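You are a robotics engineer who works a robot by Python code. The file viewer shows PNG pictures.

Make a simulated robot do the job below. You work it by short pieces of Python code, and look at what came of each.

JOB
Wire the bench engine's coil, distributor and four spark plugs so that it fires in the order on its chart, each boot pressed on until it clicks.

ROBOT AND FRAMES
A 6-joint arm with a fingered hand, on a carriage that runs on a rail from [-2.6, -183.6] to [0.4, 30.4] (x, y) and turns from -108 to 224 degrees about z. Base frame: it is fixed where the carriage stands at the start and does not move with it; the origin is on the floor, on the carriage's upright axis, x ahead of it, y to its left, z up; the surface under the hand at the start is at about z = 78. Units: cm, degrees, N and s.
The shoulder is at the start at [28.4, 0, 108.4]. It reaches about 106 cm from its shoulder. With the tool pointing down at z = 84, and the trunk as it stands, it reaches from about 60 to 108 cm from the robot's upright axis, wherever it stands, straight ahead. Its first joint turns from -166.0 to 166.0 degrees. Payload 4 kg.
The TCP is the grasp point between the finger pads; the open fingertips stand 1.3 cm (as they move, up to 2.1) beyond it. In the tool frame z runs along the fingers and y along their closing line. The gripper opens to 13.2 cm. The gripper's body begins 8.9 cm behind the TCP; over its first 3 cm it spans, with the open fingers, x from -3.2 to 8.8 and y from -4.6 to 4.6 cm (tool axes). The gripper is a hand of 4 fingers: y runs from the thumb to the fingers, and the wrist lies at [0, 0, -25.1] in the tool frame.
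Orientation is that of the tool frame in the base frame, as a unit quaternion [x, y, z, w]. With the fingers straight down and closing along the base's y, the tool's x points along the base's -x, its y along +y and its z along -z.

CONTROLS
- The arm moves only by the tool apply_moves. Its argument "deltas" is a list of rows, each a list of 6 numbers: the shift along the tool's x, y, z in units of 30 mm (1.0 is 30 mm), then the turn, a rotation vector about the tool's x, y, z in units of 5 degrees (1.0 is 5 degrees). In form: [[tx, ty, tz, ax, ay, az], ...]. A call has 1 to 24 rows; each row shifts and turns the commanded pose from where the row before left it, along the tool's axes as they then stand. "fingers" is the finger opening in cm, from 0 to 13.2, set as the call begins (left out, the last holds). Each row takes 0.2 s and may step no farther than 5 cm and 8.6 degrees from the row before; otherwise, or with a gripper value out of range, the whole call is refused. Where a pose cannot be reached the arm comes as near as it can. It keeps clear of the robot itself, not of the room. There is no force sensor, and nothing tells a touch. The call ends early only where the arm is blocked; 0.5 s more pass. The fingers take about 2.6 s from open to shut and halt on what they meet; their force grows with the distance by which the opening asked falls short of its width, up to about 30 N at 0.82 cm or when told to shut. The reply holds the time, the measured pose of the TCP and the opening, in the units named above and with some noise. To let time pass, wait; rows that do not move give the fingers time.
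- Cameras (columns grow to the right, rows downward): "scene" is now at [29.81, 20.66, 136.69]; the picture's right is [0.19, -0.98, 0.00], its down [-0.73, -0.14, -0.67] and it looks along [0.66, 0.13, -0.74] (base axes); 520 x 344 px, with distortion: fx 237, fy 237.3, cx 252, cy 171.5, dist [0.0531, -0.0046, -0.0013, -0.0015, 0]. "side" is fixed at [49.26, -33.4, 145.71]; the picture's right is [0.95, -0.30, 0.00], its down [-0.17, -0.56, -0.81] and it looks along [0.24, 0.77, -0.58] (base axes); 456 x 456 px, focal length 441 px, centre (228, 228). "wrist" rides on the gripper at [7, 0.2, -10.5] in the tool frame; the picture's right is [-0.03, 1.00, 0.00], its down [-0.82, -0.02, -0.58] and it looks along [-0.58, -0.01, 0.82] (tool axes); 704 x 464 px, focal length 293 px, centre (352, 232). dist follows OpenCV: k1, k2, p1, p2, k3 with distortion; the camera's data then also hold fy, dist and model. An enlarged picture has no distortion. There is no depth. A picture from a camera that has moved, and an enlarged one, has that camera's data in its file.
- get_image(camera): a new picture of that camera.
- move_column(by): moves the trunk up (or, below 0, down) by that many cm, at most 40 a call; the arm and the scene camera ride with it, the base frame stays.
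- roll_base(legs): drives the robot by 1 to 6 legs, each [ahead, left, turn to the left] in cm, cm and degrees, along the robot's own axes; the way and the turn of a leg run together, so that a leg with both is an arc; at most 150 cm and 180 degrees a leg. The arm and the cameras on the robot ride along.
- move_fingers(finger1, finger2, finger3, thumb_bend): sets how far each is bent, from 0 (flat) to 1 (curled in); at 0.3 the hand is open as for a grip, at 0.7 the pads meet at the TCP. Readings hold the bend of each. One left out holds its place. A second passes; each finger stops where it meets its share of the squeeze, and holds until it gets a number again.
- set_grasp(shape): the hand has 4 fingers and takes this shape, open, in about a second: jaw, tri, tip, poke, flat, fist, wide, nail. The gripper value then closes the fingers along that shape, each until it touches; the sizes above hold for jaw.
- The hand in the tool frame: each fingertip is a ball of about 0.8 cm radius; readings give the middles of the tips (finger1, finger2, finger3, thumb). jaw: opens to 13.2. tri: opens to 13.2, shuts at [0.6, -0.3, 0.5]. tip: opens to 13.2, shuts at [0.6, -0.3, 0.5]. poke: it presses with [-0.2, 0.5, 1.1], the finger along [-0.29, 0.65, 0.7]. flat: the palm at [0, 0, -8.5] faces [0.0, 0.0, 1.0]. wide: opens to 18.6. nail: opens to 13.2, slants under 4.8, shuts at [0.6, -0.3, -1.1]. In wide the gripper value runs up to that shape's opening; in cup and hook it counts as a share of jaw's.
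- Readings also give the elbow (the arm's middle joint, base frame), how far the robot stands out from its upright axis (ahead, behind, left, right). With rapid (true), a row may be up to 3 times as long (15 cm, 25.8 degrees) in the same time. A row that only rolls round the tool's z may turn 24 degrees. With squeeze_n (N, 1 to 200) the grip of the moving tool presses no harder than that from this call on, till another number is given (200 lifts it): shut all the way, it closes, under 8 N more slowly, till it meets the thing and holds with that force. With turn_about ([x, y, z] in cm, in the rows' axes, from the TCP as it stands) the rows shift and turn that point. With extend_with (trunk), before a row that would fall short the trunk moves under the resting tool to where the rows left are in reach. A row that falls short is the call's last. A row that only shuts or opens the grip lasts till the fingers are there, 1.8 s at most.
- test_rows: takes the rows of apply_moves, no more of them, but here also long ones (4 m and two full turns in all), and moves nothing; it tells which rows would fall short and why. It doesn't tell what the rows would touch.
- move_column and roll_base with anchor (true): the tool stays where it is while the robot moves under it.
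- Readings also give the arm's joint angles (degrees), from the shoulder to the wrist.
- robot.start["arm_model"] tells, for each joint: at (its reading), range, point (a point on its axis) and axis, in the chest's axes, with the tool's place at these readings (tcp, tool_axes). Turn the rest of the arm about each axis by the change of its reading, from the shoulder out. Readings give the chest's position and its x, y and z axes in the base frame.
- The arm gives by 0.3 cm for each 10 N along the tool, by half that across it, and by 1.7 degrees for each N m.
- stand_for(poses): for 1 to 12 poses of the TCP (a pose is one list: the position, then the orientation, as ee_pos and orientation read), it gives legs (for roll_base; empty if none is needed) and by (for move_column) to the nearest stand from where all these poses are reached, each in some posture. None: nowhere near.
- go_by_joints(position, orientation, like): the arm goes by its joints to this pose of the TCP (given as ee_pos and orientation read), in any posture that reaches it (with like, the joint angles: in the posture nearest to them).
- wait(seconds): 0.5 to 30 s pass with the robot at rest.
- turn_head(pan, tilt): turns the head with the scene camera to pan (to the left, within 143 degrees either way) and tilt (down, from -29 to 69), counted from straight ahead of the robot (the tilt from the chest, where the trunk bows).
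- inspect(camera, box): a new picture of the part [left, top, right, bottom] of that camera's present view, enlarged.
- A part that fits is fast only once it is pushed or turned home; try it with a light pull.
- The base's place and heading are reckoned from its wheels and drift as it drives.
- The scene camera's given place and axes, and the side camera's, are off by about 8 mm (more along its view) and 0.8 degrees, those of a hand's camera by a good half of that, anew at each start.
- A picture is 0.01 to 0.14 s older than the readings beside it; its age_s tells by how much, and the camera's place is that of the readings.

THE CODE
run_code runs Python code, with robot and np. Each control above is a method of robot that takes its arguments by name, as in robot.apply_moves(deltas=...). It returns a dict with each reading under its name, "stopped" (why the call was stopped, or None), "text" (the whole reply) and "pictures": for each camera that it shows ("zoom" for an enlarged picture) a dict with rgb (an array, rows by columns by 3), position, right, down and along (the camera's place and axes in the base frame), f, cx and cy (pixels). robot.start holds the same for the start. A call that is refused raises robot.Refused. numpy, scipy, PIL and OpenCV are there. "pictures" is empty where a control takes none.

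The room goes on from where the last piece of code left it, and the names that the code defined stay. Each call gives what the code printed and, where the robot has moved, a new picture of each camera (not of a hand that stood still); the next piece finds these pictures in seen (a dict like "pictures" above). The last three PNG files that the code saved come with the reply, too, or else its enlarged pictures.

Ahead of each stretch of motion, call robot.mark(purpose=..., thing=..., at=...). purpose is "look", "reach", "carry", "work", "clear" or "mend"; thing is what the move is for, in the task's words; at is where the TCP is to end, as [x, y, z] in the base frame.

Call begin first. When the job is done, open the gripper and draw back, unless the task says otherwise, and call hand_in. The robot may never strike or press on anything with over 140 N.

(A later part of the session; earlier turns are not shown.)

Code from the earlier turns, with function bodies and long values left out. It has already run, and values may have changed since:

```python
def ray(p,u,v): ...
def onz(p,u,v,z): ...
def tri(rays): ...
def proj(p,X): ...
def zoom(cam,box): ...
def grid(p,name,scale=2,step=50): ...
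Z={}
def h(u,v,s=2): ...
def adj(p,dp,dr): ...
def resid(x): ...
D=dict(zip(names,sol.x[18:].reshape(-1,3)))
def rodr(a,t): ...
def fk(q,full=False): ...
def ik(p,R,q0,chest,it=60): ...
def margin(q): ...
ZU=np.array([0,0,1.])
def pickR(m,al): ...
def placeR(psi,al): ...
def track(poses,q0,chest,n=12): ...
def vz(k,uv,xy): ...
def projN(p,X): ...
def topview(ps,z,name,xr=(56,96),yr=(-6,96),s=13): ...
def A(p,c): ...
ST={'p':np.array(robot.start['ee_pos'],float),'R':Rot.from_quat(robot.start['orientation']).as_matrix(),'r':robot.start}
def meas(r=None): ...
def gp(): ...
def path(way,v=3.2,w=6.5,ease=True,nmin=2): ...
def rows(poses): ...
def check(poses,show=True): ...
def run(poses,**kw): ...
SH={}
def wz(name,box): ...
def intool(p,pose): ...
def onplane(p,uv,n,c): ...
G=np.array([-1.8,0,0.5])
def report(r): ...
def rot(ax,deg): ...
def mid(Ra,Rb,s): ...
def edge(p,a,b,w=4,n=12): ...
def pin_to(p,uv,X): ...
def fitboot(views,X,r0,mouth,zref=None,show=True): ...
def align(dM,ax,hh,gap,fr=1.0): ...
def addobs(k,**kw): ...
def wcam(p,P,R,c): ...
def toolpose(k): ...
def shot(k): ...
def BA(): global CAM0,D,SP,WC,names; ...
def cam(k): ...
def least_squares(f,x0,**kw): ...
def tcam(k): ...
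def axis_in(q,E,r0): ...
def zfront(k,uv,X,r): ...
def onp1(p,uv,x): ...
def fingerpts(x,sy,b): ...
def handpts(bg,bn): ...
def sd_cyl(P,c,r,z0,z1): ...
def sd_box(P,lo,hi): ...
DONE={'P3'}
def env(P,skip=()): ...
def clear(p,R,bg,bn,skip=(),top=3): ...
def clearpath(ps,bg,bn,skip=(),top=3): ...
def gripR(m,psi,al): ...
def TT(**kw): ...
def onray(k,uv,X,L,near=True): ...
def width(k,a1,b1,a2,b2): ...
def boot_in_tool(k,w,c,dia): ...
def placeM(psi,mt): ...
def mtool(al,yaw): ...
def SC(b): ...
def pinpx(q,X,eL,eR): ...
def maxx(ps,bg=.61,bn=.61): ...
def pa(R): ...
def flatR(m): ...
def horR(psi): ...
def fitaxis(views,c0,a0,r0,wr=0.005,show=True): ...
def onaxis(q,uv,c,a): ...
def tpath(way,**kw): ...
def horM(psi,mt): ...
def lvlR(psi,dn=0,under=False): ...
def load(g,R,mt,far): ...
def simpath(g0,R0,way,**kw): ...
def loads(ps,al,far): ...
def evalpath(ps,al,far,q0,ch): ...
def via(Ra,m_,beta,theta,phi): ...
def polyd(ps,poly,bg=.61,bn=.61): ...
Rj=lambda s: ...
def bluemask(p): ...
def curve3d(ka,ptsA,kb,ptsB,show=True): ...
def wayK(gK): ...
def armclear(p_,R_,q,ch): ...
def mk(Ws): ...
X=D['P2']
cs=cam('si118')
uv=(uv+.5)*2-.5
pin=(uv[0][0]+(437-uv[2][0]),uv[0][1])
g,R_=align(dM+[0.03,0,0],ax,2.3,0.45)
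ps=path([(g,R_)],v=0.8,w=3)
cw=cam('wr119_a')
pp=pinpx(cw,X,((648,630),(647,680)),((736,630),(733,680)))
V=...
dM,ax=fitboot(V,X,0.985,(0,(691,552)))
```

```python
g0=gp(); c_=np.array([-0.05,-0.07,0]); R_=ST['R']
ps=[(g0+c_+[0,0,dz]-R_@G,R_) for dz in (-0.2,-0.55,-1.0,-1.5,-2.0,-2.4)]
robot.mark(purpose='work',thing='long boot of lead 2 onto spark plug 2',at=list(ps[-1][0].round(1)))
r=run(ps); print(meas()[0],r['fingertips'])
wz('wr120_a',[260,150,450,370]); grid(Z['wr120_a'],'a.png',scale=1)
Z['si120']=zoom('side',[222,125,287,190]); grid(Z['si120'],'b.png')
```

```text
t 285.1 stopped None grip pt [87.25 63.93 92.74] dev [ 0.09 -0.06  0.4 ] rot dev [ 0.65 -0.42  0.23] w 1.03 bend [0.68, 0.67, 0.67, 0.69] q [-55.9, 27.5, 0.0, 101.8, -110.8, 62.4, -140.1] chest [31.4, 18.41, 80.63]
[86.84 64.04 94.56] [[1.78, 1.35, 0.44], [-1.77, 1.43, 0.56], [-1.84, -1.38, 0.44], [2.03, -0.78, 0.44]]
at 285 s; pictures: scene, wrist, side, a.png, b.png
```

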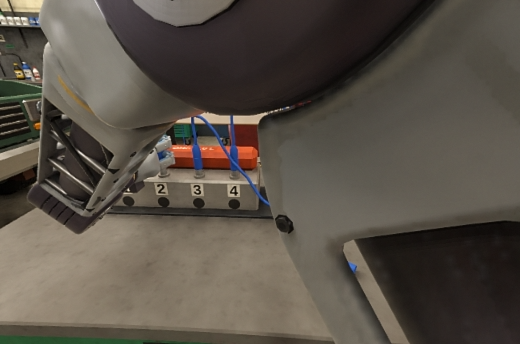

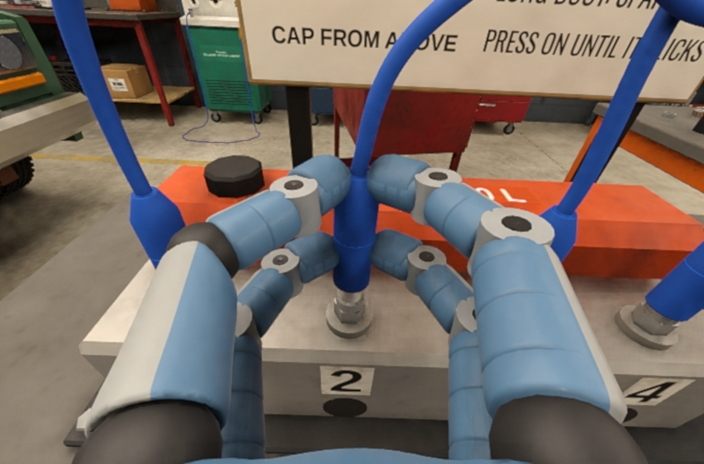

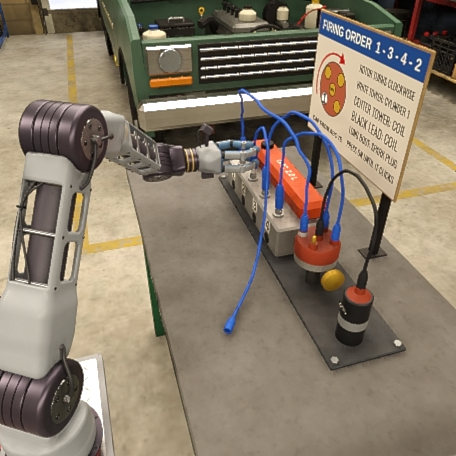

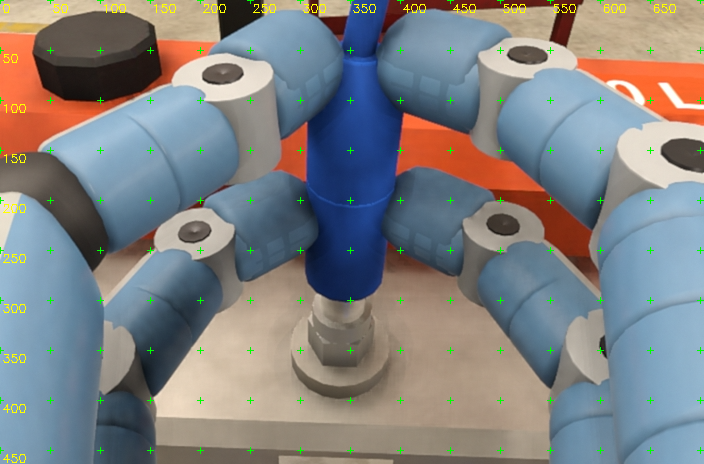

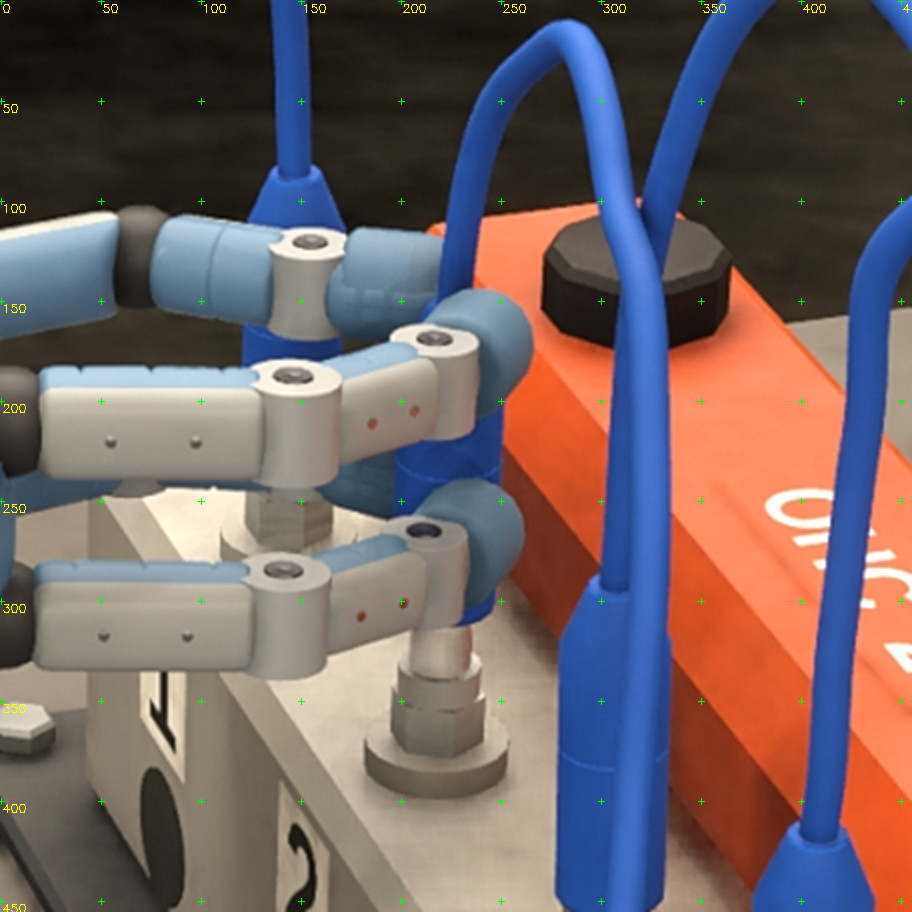

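```python
g1=gp()
ps=[(g1+[0,0.06,dz]-R_@G,R_) for dz in (-0.45,-0.9,-1.3,-1.65,-1.95,-1.95)]
robot.mark(purpose='work',thing='long boot of lead 2 onto spark plug 2',at=list(ps[-1][0].round(1)))
r=run(ps); print(meas()[0],r['fingertips'])
wz('wr121_a',[260,150,450,370]); grid(Z['wr121_a'],'a.png',scale=1)
Z['si121']=zoom('side',[222,135,287,200]); grid(Z['si121'],'b.png')
wz('wr121_b',[315,265,390,345]); grid(Z['wr121_b'],'c.png',scale=1)
```

```text
t 286.6 stopped None grip pt [87.25 64.16 91.4 ] dev [0.07 0.11 1.  ] rot dev [ 0.65 -0.99  0.25] w 1.03 bend [0.67, 0.67, 0.67, 0.69] q [-56.0, 28.8, 0.0, 102.4, -112.0, 63.7, -137.8] chest [31.37, 18.38, 80.65]
[86.82 64.27 93.21] [[1.78, 1.35, 0.44], [-1.77, 1.43, 0.56], [-1.84, -1.38, 0.44], [2.03, -0.78, 0.44]]
at 287 s; pictures: scene, wrist, side, a.png, b.png, c.png
```

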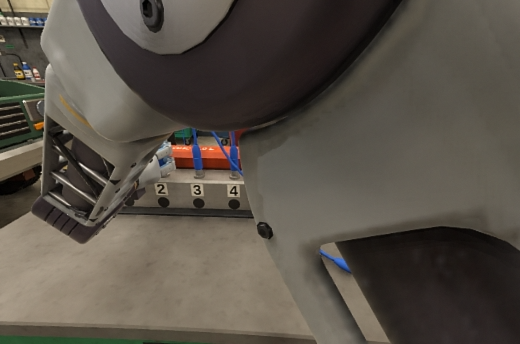

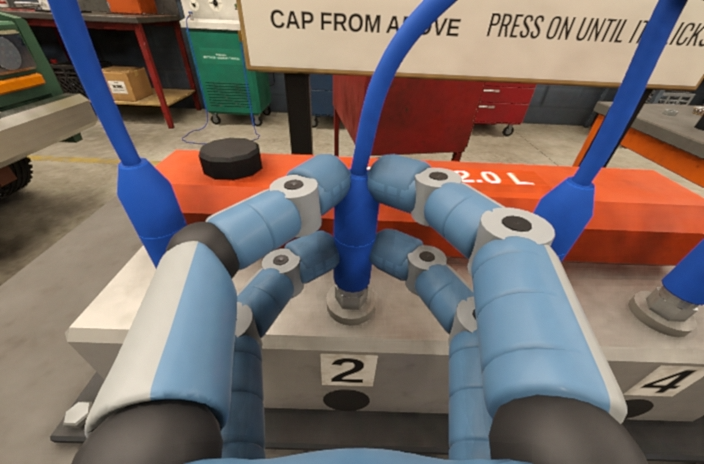

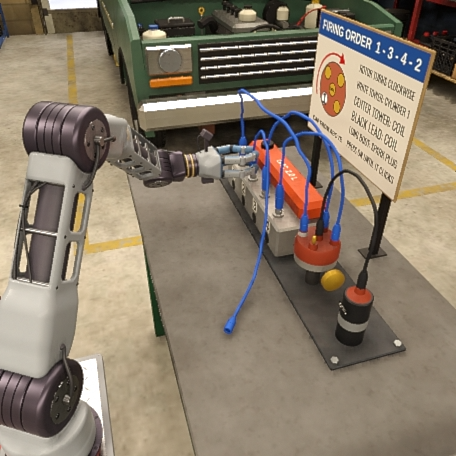

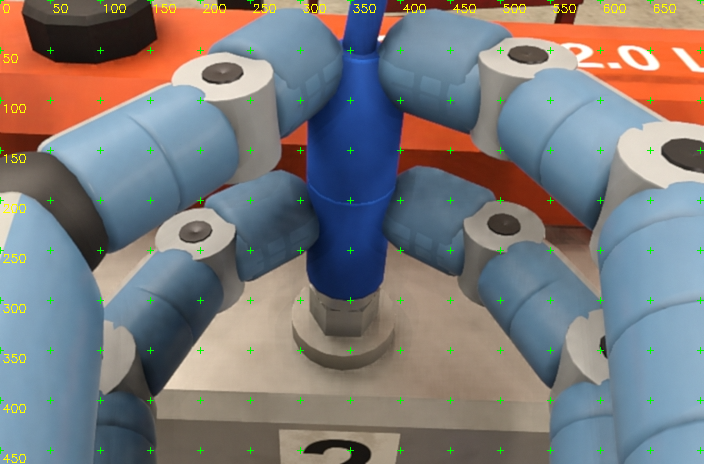

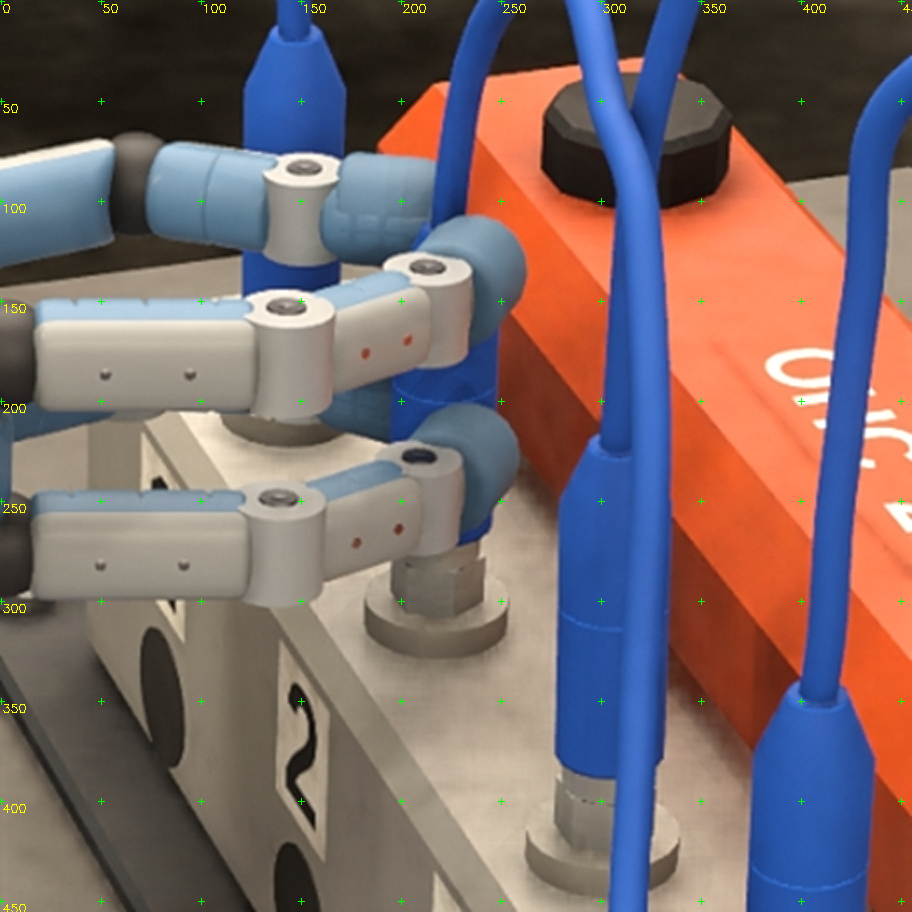

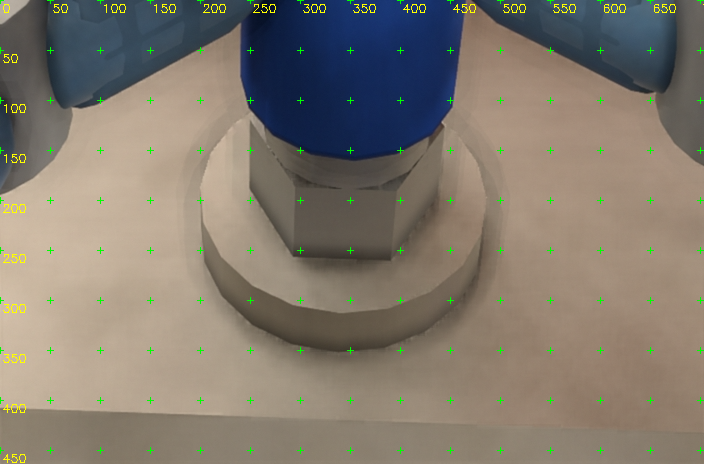

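```python
g2=gp()
ps=[(g2+[0,0,dz]-R_@G,R_) for dz in (0.45,0.85,1.15,1.35,1.35)]
robot.mark(purpose='work',thing='light pull on the long boot of lead 2',at=list(ps[-1][0].round(1)))
r=run(ps); print(meas()[0],r['fingertips'])
Z['si122']=zoom('side',[222,135,287,200]); grid(Z['si122'],'b.png')
wz('wr122_b',[315,265,390,345]); grid(Z['wr122_b'],'c.png',scale=1)
Z['si123']=zoom('side',[195,290,260,355]); grid(Z['si123'],'a.png')
```

```text
t 287.7 stopped None grip pt [87.36 64.15 91.4 ] dev [ 0.21  0.11 -0.34] rot dev [ 0.33 -0.01  0.39] w 1.02 bend [0.68, 0.67, 0.67, 0.69] q [-56.0, 28.2, 0.0, 102.3, -111.0, 62.7, -139.2] chest [31.43, 18.43, 80.6]
[86.96 64.27 93.22] [[1.78, 1.35, 0.44], [-1.77, 1.43, 0.56], [-1.84, -1.38, 0.44], [1.89, -0.81, 0.36]]
at 288 s; pictures: scene, wrist, side, b.png, c.png, a.png
```

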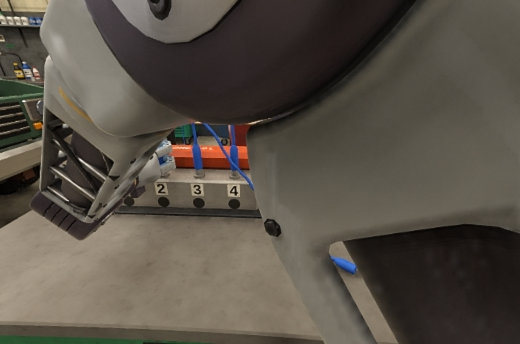

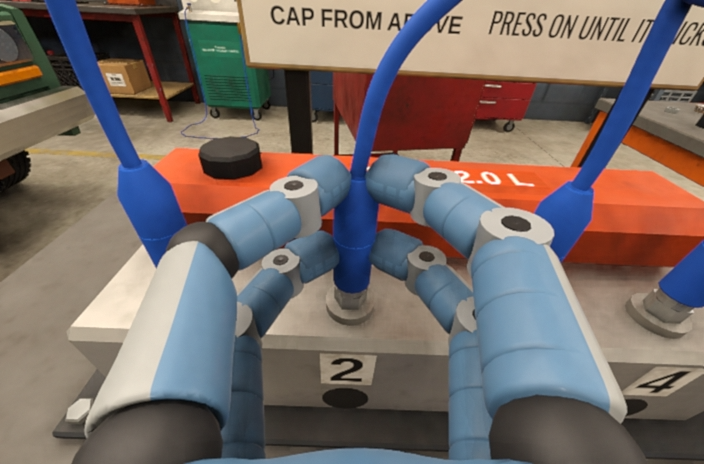

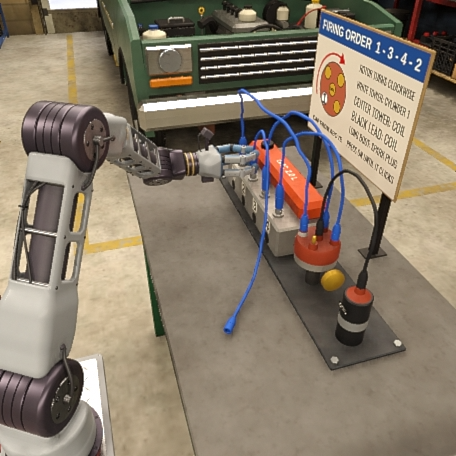

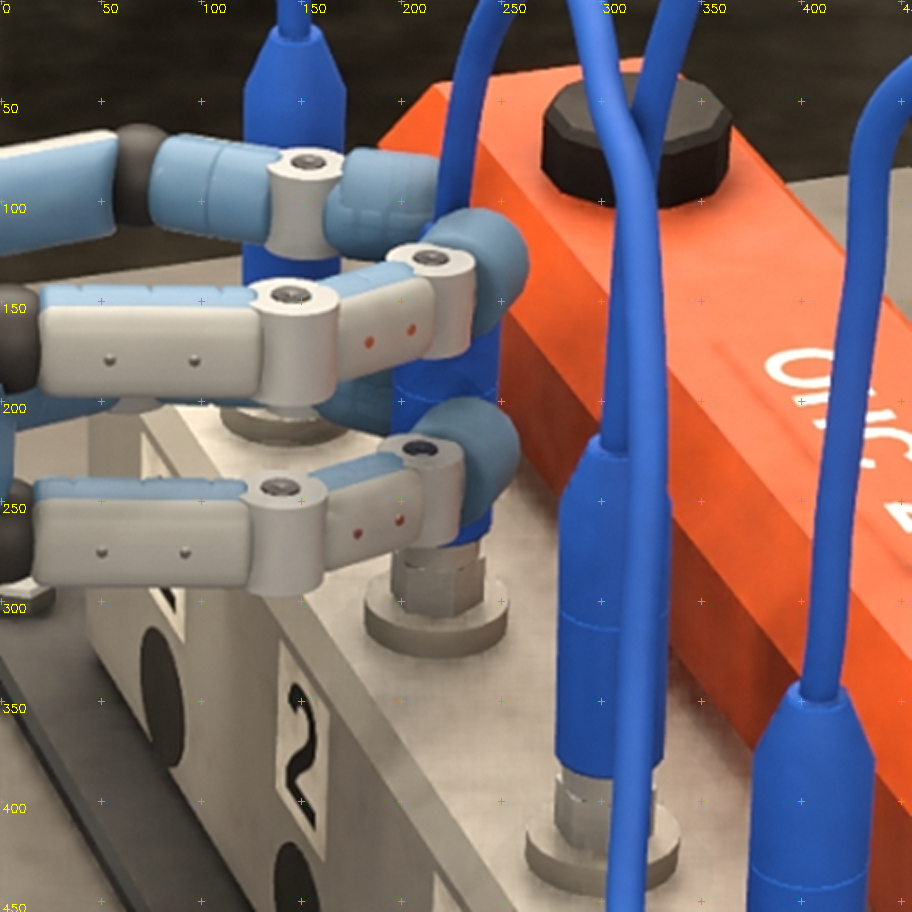

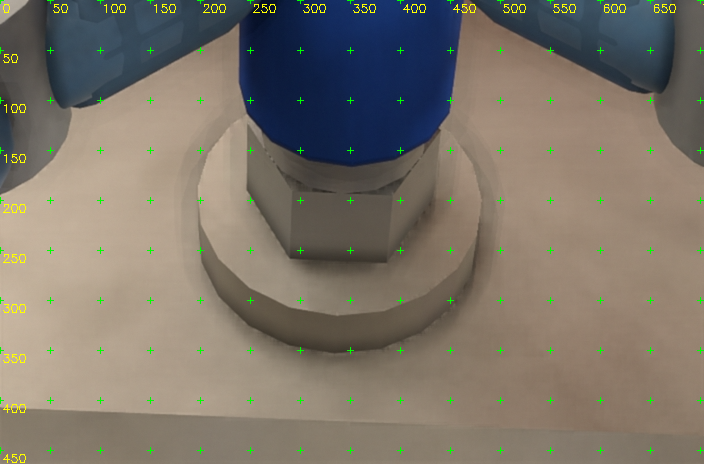

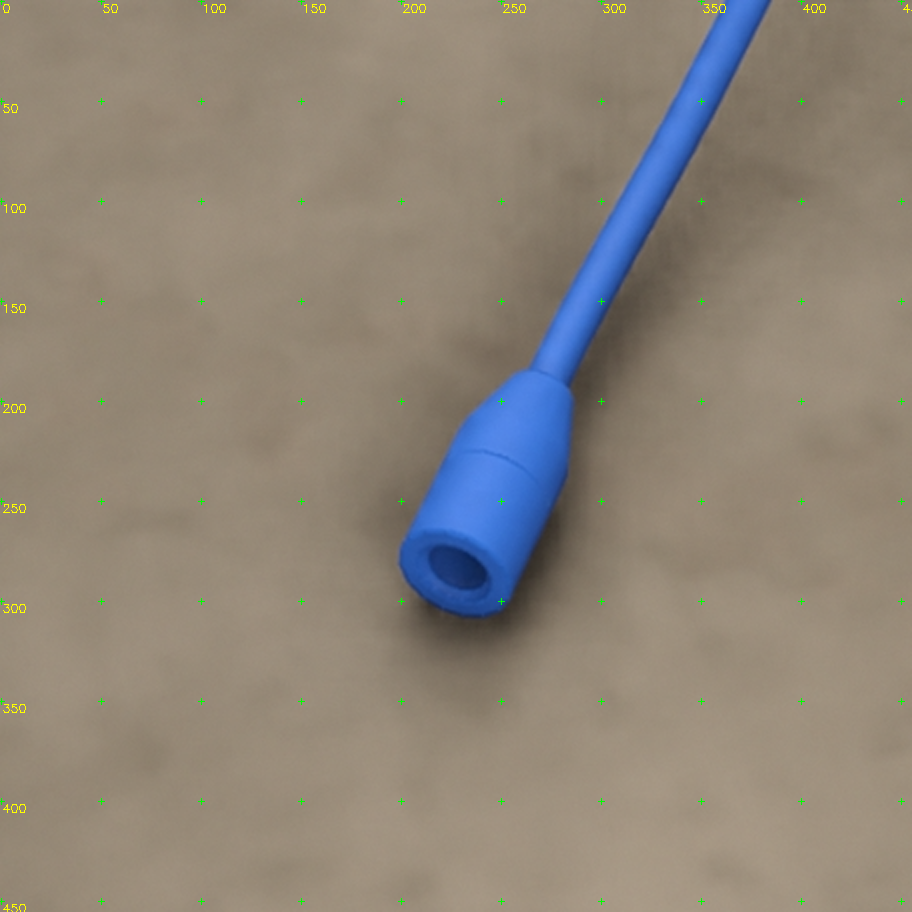

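```python
DONE.add('P2')
Z['sc123']=zoom('scene',[315,240,375,285]); grid(Z['sc123'],'b.png')
Z['si124']=zoom('side',[180,110,330,345]); grid(Z['si124'],'a.png')
c=cam('si123'); print(onz(c,*h(548,390),78.85),onz(c,*h(456,573),78.85))
```

```text
[69.35 25.38 78.85] [67.04 22.52 78.85]
at 288 s; pictures: b.png, a.png
```

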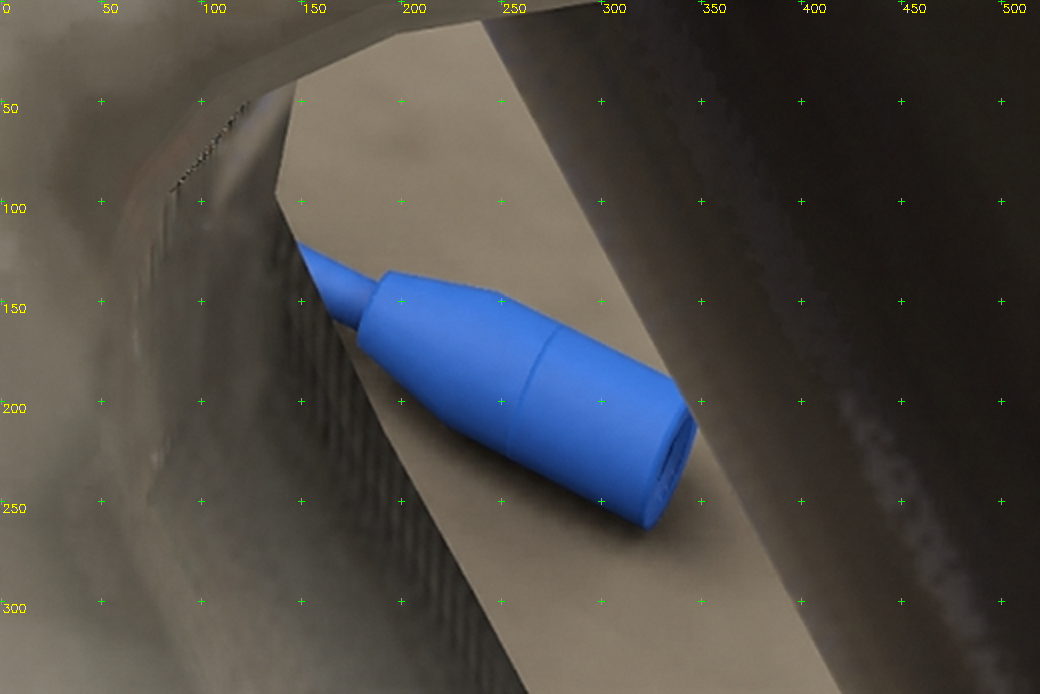

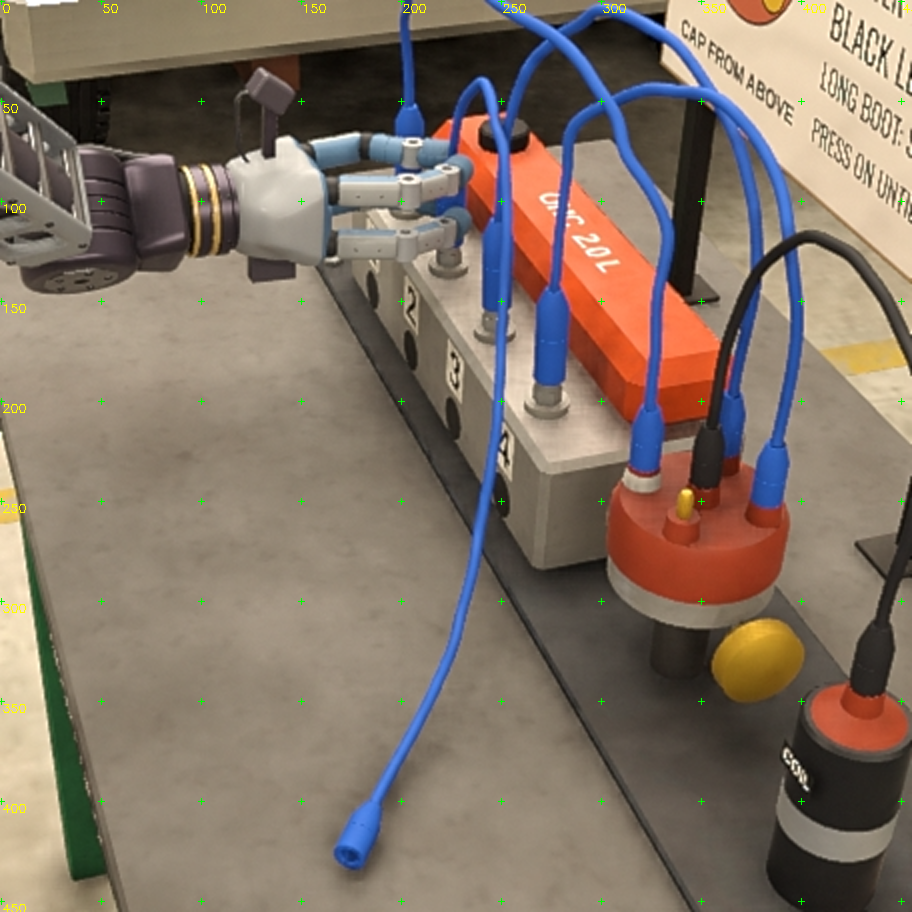

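```python
N=TT(sc123=(373,308),si123=(548,390)); Mo=TT(sc123=(673,463),si123=(456,573))
m=Mo-N; print(np.linalg.norm(m),m[2]); m[2]=0; m/=np.linalg.norm(m); print(np.degrees(np.arctan2(m[1],m[0])))
Gp=Mo-3.15*m-[0,0.3,0]; Gp[2]=78.87
ch=np.array(ST['r']['chest position'])
c=cam('si124'); print([onz(c,*h(*uv),z).round(1) for uv,z in [((400,760),78.6),((430,700),78.6),((455,640),80),((478,550),83),((495,440),87)]])
for al in (55,60):
  for yaw in (0,10,20):
      Rk=rot(ZU,yaw+1e-9)@pickR(m,al); p=Gp-Rk@G
      q,e=ik(p,Rk,[-29,27,108,-64,95,-130],ch)
      print(al,yaw,pa(Rk),q.round(0),(p+Rk@[0,0,-25.1]).round(1),clear(p,Rk,.63,.63,top=3)[1:],armclear(p,Rk,q,ch))
```

```text
[69.23 25.26 78.85] [0.13, 0.13]
[66.94 22.42 78.84] [0.12, 0.12]
3.64624904693337 -0.009565439480823557
-129.01605771759256
[array([71.8, 28.4, 78.6]), array([74.9, 32.3, 78.6]), array([77.4, 35.1, 80. ]), array([80.2, 39. , 83. ]), array([83. , 43.9, 87. ])]
55 0 (-129, 35, 0) [ -23.   28.  103.  -23.  101. -111.] [81.5 40.1 95. ] [(2.5, 'palm', 'P4'), (2.62, 'palm', 'cap')] [(-0.1, 'P4'), (0.6, 'P4c')]
55 10 (-119, 35, 0) [ -27.   26.  106.  -28.   97. -115.] [78.6 42.  95. ] [(2.95, 'free', 'table'), (3.7, 'palm', 'P4')] [(1.1, 'P4'), (1.8, 'P4c')]
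55 20 (-109, 35, 0) [ -30.   23.  110.  -33.   93. -119.] [75.4 43.4 95. ] [(2.95, 'free', 'table'), (5.23, 'palm', 'table')] [(3.7, 'P4'), (4.4, 'P4c')]
60 0 (-129, 30, 0) [ -24.   30.  101.  -24.  104. -111.] [82.3 41.1 93.2] [(1.18, 'palm', 'P4'), (1.23, 'palm', 'block')] [(-1.4, 'P4'), (-0.9, 'block')]
60 10 (-119, 30, 0) [ -27.   28.  105.  -29.  101. -114.] [79.2 43.2 93.2] [(2.65, 'palm', 'P4'), (3.12, 'free', 'table')] [(0.1, 'P4'), (0.7, 'block')]
60 20 (-109, 30, 0) [ -31.   26.  109.  -34.   97. -118.] [75.8 44.7 93.2] [(3.12, 'free', 'table'), (4.21, 'palm', 'table')] [(3.0, 'P4'), (3.3, 'block')]
at 288 s; pictures: none, as the robot has not moved
```

```python
Z['sc125']=zoom('scene',[170,110,290,200]); grid(Z['sc125'],'a.png')
r_=robot.get_image(camera='wrist'); Z['wr125_a']=r_['pictures']['wrist']; SH['wr125_a']=meas()
```

```text
at 288 s; pictures: a.png
```

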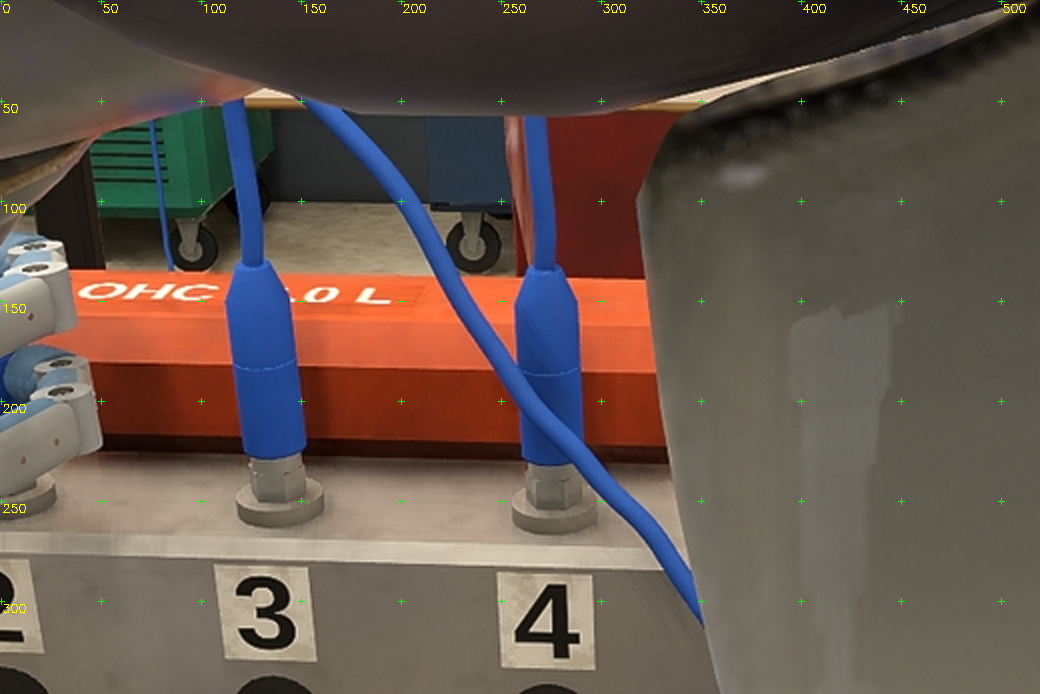

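```python
sideA=[(453,150),(462,100),(482,80),(497,110),(503,170),(506,210),(503,280),(500,350),(497,420),(490,480),(478,550),(462,620),(445,670),(415,735),(375,803)]
pa_=curve3d('sc125',[(315,103),(400,195),(450,285),(520,390),(600,475),(650,535),(695,605)],'si124',sideA[3:])
```

```text
[ 86.   52.4 100.7] 0.03
[85.4 49.9 98.2] 0.01
[84.9 48.5 95.6] 0.01
[84.  46.5 92.6] 0.05
[83.1 44.1 90.4] 0.02
[82.4 42.6 88.8] 0.0
[81.7 41.3 86.8] 0.0
at 288 s; pictures: none, as the robot has not moved
```

```python
polyA=np.vstack([[87.5,64.1,96],[87.3,62.5,100.5],[87,58,103],pa_,[79.5,37.5,83],[77,34,80],[74,30.5,78.7],[71,27.2,78.7]])
def dirv(az): return np.array([np.cos(np.radians(az)),np.sin(np.radians(az)),0])
Rk=pickR(dirv(-115),58); Gp=Mo-2.95*m-[0,0.3,0]; Gp[2]=78.87
Gh=Gp+[0.1,0.8,2.6]; Th=Gh-Rk@G
R0=ST['R']; p0=ST['p']
def wp(W,az,pit,s=None):
    R_=pickR(dirv(az),90-pit); return (np.array(W,float)+R_@[0,0,25.1],R_)
way=[(p0+[-4.5,-0.1,-0.1],R0),wp([56,60.5,100],-12,16),wp([58.5,54.5,104],-42,35),wp([67,48.5,103],-82,38),(Th,Rk)]
print([w_[0].round(1) for w_ in way])
for w_ in np.arange(6,8.3,0.1):
    ps=tpath(way,v=3.6,w=w_)
    if len(ps)<=24: break
o=check(ps); print(w_,clearpath(ps[2:],.6,.6,top=4)); print(o[:,:6].round(0)[::2]); print(polyd(ps,polyA[:-2],.6,.6)[::2])
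pts=np.vstack([np.linspace(a,b,10) for a,b in zip(polyA[:-1],polyA[1:])])
print([np.linalg.norm(pts-(p_+R_@[0,0,-25.1]),axis=1).min().round(1) for p_,R_ in ps[-6:]], np.linalg.norm(pts-(Gp-Rk@G+Rk@[0,0,-25.1]),axis=1).min())
print(robot.test_rows(deltas=rows(ps[:24]))['text'][:300])
for psi in (0,10,20,30):
    Rb=placeR(psi,58); g=D['T2']+[0,0,1.4]; p_=g-Rb@G; q,e=ik(p_,Rb,[-10,4,100,0,50,-90],ch)
    print(psi,q.round(0),clear(p_,Rb,.69,.63,skip=('T2',),top=2),clear(p_,Rb,.63,.63,skip=('T2',),top=2))
```

```text
[array([82.3, 64.1, 93.5]), array([79.6, 55.5, 93.1]), array([73.8, 40.7, 89.6]), array([69.8, 28.9, 87.5]), array([68.7, 24.7, 83.3])]
n 24 end q [ -29.   25.  105.  -31.  101. -117.] err 0.0 max dq 6.6 margin 14.0 min|J5| 64.0
6.199999999999999 [((2.59, 21), ('grip', 'table')), ((3.7, 0), ('free', 'P2')), ((3.96, 21), ('palm', 'P4')), ((4.06, 0), ('grip', 'P2'))]
[[ -58.   27.  104. -110.   64. -140.]
 [ -62.   24.  106. -102.   67. -141.]
 [ -60.   18.  110.  -89.   66. -145.]
 [ -59.   15.  111.  -78.   69. -147.]
 [ -57.   12.  113.  -67.   72. -148.]
 [ -53.   10.  113.  -58.   75. -149.]
 [ -50.   11.  114.  -53.   80. -144.]
 [ -46.   11.  113.  -48.   85. -140.]
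 [ -42.   12.  112.  -43.   89. -135.]
 [ -37.   16.  110.  -39.   93. -130.]
 [ -33.   20.  108.  -35.   97. -124.]
 [ -30.   24.  105.  -31.  100. -119.]]
[(1.6, 'free'), (4.5, 'free'), (5.7, 'free'), (5.2, 'free'), (4.7, 'free'), (5.1, 'free'), (5.8, 'grip'), (6.2, 'grip'), (6.7, 'grip'), (7.0, 'grip'), (6.7, 'grip'), (3.3, 'palm')]
[np.float64(16.3), np.float64(14.2), np.float64(12.1), np.float64(10.0), np.float64(8.6), np.float64(7.8)] 6.6362999099666515
would fall short: row 4, 5, 6, 7, 8 (row 4: the arm would meet the robot's body; short by 3.0 cm and 5.0 degrees; another posture of the arm reaches the last pose; with extend_with the robot looks for a place from which the rows are in reach)
fingertips at the last pose, as now bent (base frame): [[
0 [-14.   1. 107. -11.  42. -70.] [(0.55, 'grip', 'T1'), (0.68, 'grip', 'T1c')] [(0.08, 'grip', 'T1'), (0.24, 'grip', 'T1c')]
10 [-10.   0. 107.  -0.  40. -90.] [(0.97, 'grip', 'T1'), (1.16, 'grip', 'T1c')] [(0.6, 'grip', 'T1'), (0.79, 'grip', 'T1c')]
20 [  -7.    1.  107.   11.   42. -110.] [(1.43, 'grip', 'TC'), (1.46, 'grip', 'T1')] [(1.08, 'grip', 'T1'), (1.38, 'grip', 'TC')]
30 [  -3.    2.  105.   20.   45. -127.] [(1.62, 'grip', 'TC'), (1.71, 'free', 'cap')] [(1.44, 'grip', 'T1'), (1.7, 'grip', 'TC')]
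at 288 s; pictures: scene, wrist, side
```

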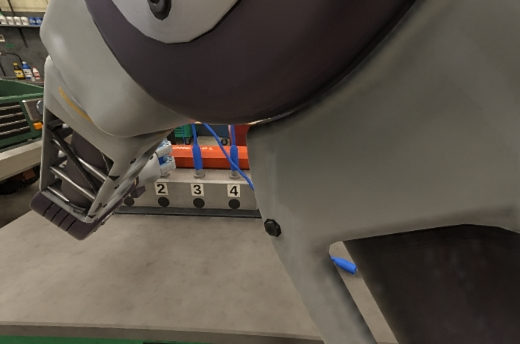

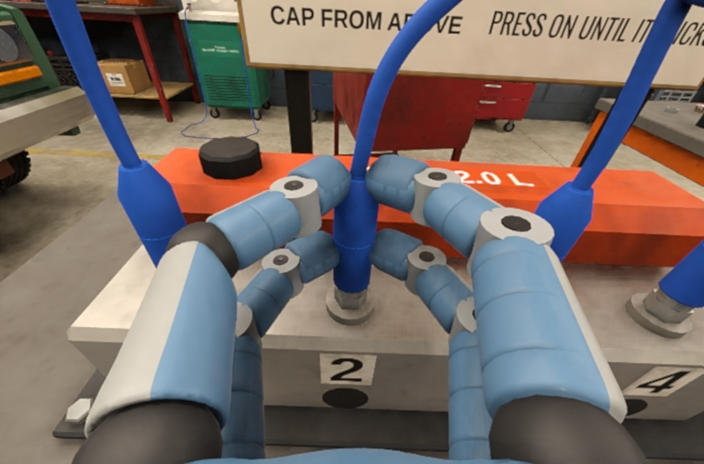

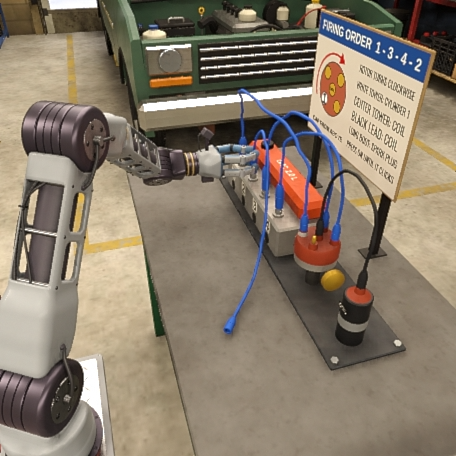

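```python
W0=p0+R0@[0,0,-25.1]; print(W0)
R1=rot(ZU,8)@rot([0,1,0],5)@R0
way=[(p0+[-4.3,-0.3,-0.1],R1),wp([58,55.5,102.5],-2,26),wp([60.5,51.5,105.5],-40,41),wp([68,47.5,103.5],-82,40),(Th,Rk)]
print([w_[0].round(1) for w_ in way])
for w_ in np.arange(6,8.3,0.1):
    ps=tpath(way,v=3.6,w=w_)
    if len(ps)<=23: break
o=check(ps); print(w_,clearpath(ps[1:],.6,.6,top=4)); print(o[:,:6].round(0)[::2]); print(polyd(ps,polyA[:-2],.6,.6)[::2])
print(robot.test_rows(deltas=rows(ps[:24]))['text'][:300])
```

```text
[61.69 64.17 94.96]
[array([82.5, 63.9, 93.5]), array([80.5, 54.7, 91.5]), array([75. , 39.3, 89. ]), array([70.7, 28.5, 87.4]), array([68.7, 24.7, 83.3])]
n 23 end q [ -29.   25.  105.  -31.  101. -117.] err 0.0 max dq 8.5 margin 14.0 min|J5| 49.0
7.099999999999996 [((2.33, 0), ('free', 'P2')), ((2.59, 21), ('grip', 'table')), ((2.85, 0), ('grip', 'P2')), ((3.03, 0), ('free', 'P2c'))]
[[ -57.   26.  105. -111.   61. -140.]
 [ -58.   19.  110. -105.   54. -143.]
 [ -55.   13.  113.  -88.   49. -152.]
 [ -54.   10.  114.  -75.   55. -155.]
 [ -52.    9.  115.  -64.   62. -156.]
 [ -49.    8.  114.  -55.   68. -156.]
 [ -46.    9.  114.  -51.   76. -149.]
 [ -43.   10.  113.  -46.   82. -143.]
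 [ -39.   12.  111.  -42.   88. -136.]
 [ -35.   17.  109.  -38.   94. -129.]
 [ -31.   22.  106.  -33.   99. -122.]
 [ -29.   25.  105.  -31.  101. -117.]]
[(1.5, 'free'), (4.3, 'free'), (4.6, 'free'), (3.1, 'free'), (3.0, 'free'), (3.8, 'free'), (4.7, 'grip'), (5.5, 'grip'), (6.4, 'grip'), (6.8, 'grip'), (4.9, 'palm'), (2.5, 'palm')]
every row is in reach
fingertips at the last pose, as now bent (base frame): [[67.0, 24.3, 84.5], [67.7, 26.0, 81.4], [70.3, 24.9, 81.5], [68.9, 23.3, 84.6]]
at 288 s; pictures: scene, wrist, side
```

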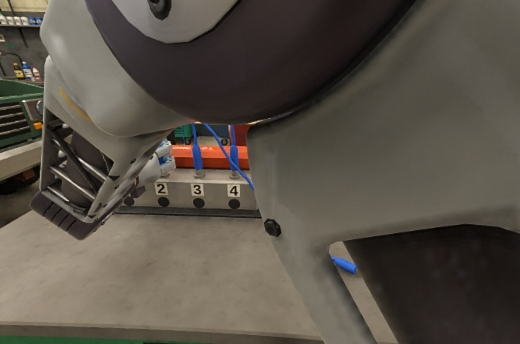

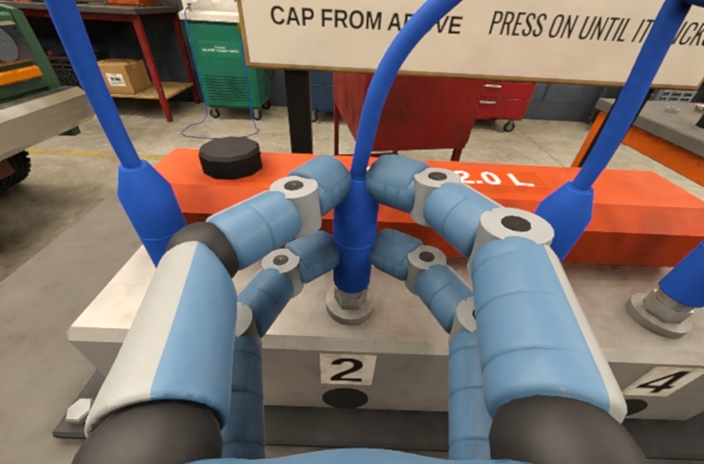

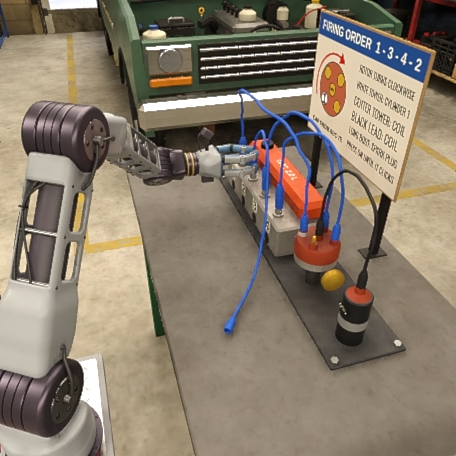

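```python
robot.mark(purpose='clear',thing='long boot of lead 2',at=list(way[0][0].round(1)))
r=robot.apply_moves(deltas=[[0]*6],fingers=2.9); report(r)
robot.mark(purpose='reach',thing='short boot of lead 2',at=list(Th.round(1)))
r=run(ps); print(r['fingertips'])
wz('wr126_a',[250,120,460,330]); grid(Z['wr126_a'],'a.png')
Z['si126']=zoom('side',[195,280,265,350]); grid(Z['si126'],'b.png')
Z['sc126']=zoom('scene',[180,110,380,290]); grid(Z['sc126'],'c.png')
```

```text
t 289.0 stopped None grip pt [87.35 64.15 91.92] dev [0.19 0.11 0.18] rot dev [ 0.33 -0.33  0.4 ] w 2.82 bend [0.61, 0.61, 0.61, 0.61] q [-56.0, 28.0, 0.0, 102.1, -111.1, 62.8, -139.4] chest [31.41, 18.41, 80.62]
t 294.0 stopped None grip pt [68.95 25.36 81.25] dev [ 0.05  0.13 -0.22] rot dev [ 0.27 -0.14 -0.08] w 2.8 bend [0.61, 0.61, 0.61, 0.61] q [-28.6, 24.9, 0.0, 104.8, -30.4, 100.7, -117.3] chest [31.41, 18.41, 80.62]
[[1.81, 2.28, 0.64], [-1.79, 2.22, 0.65], [-1.82, -2.26, 0.61], [1.9, -2.24, 0.43]]
at 294 s; pictures: scene, wrist, side, a.png, b.png, c.png
```

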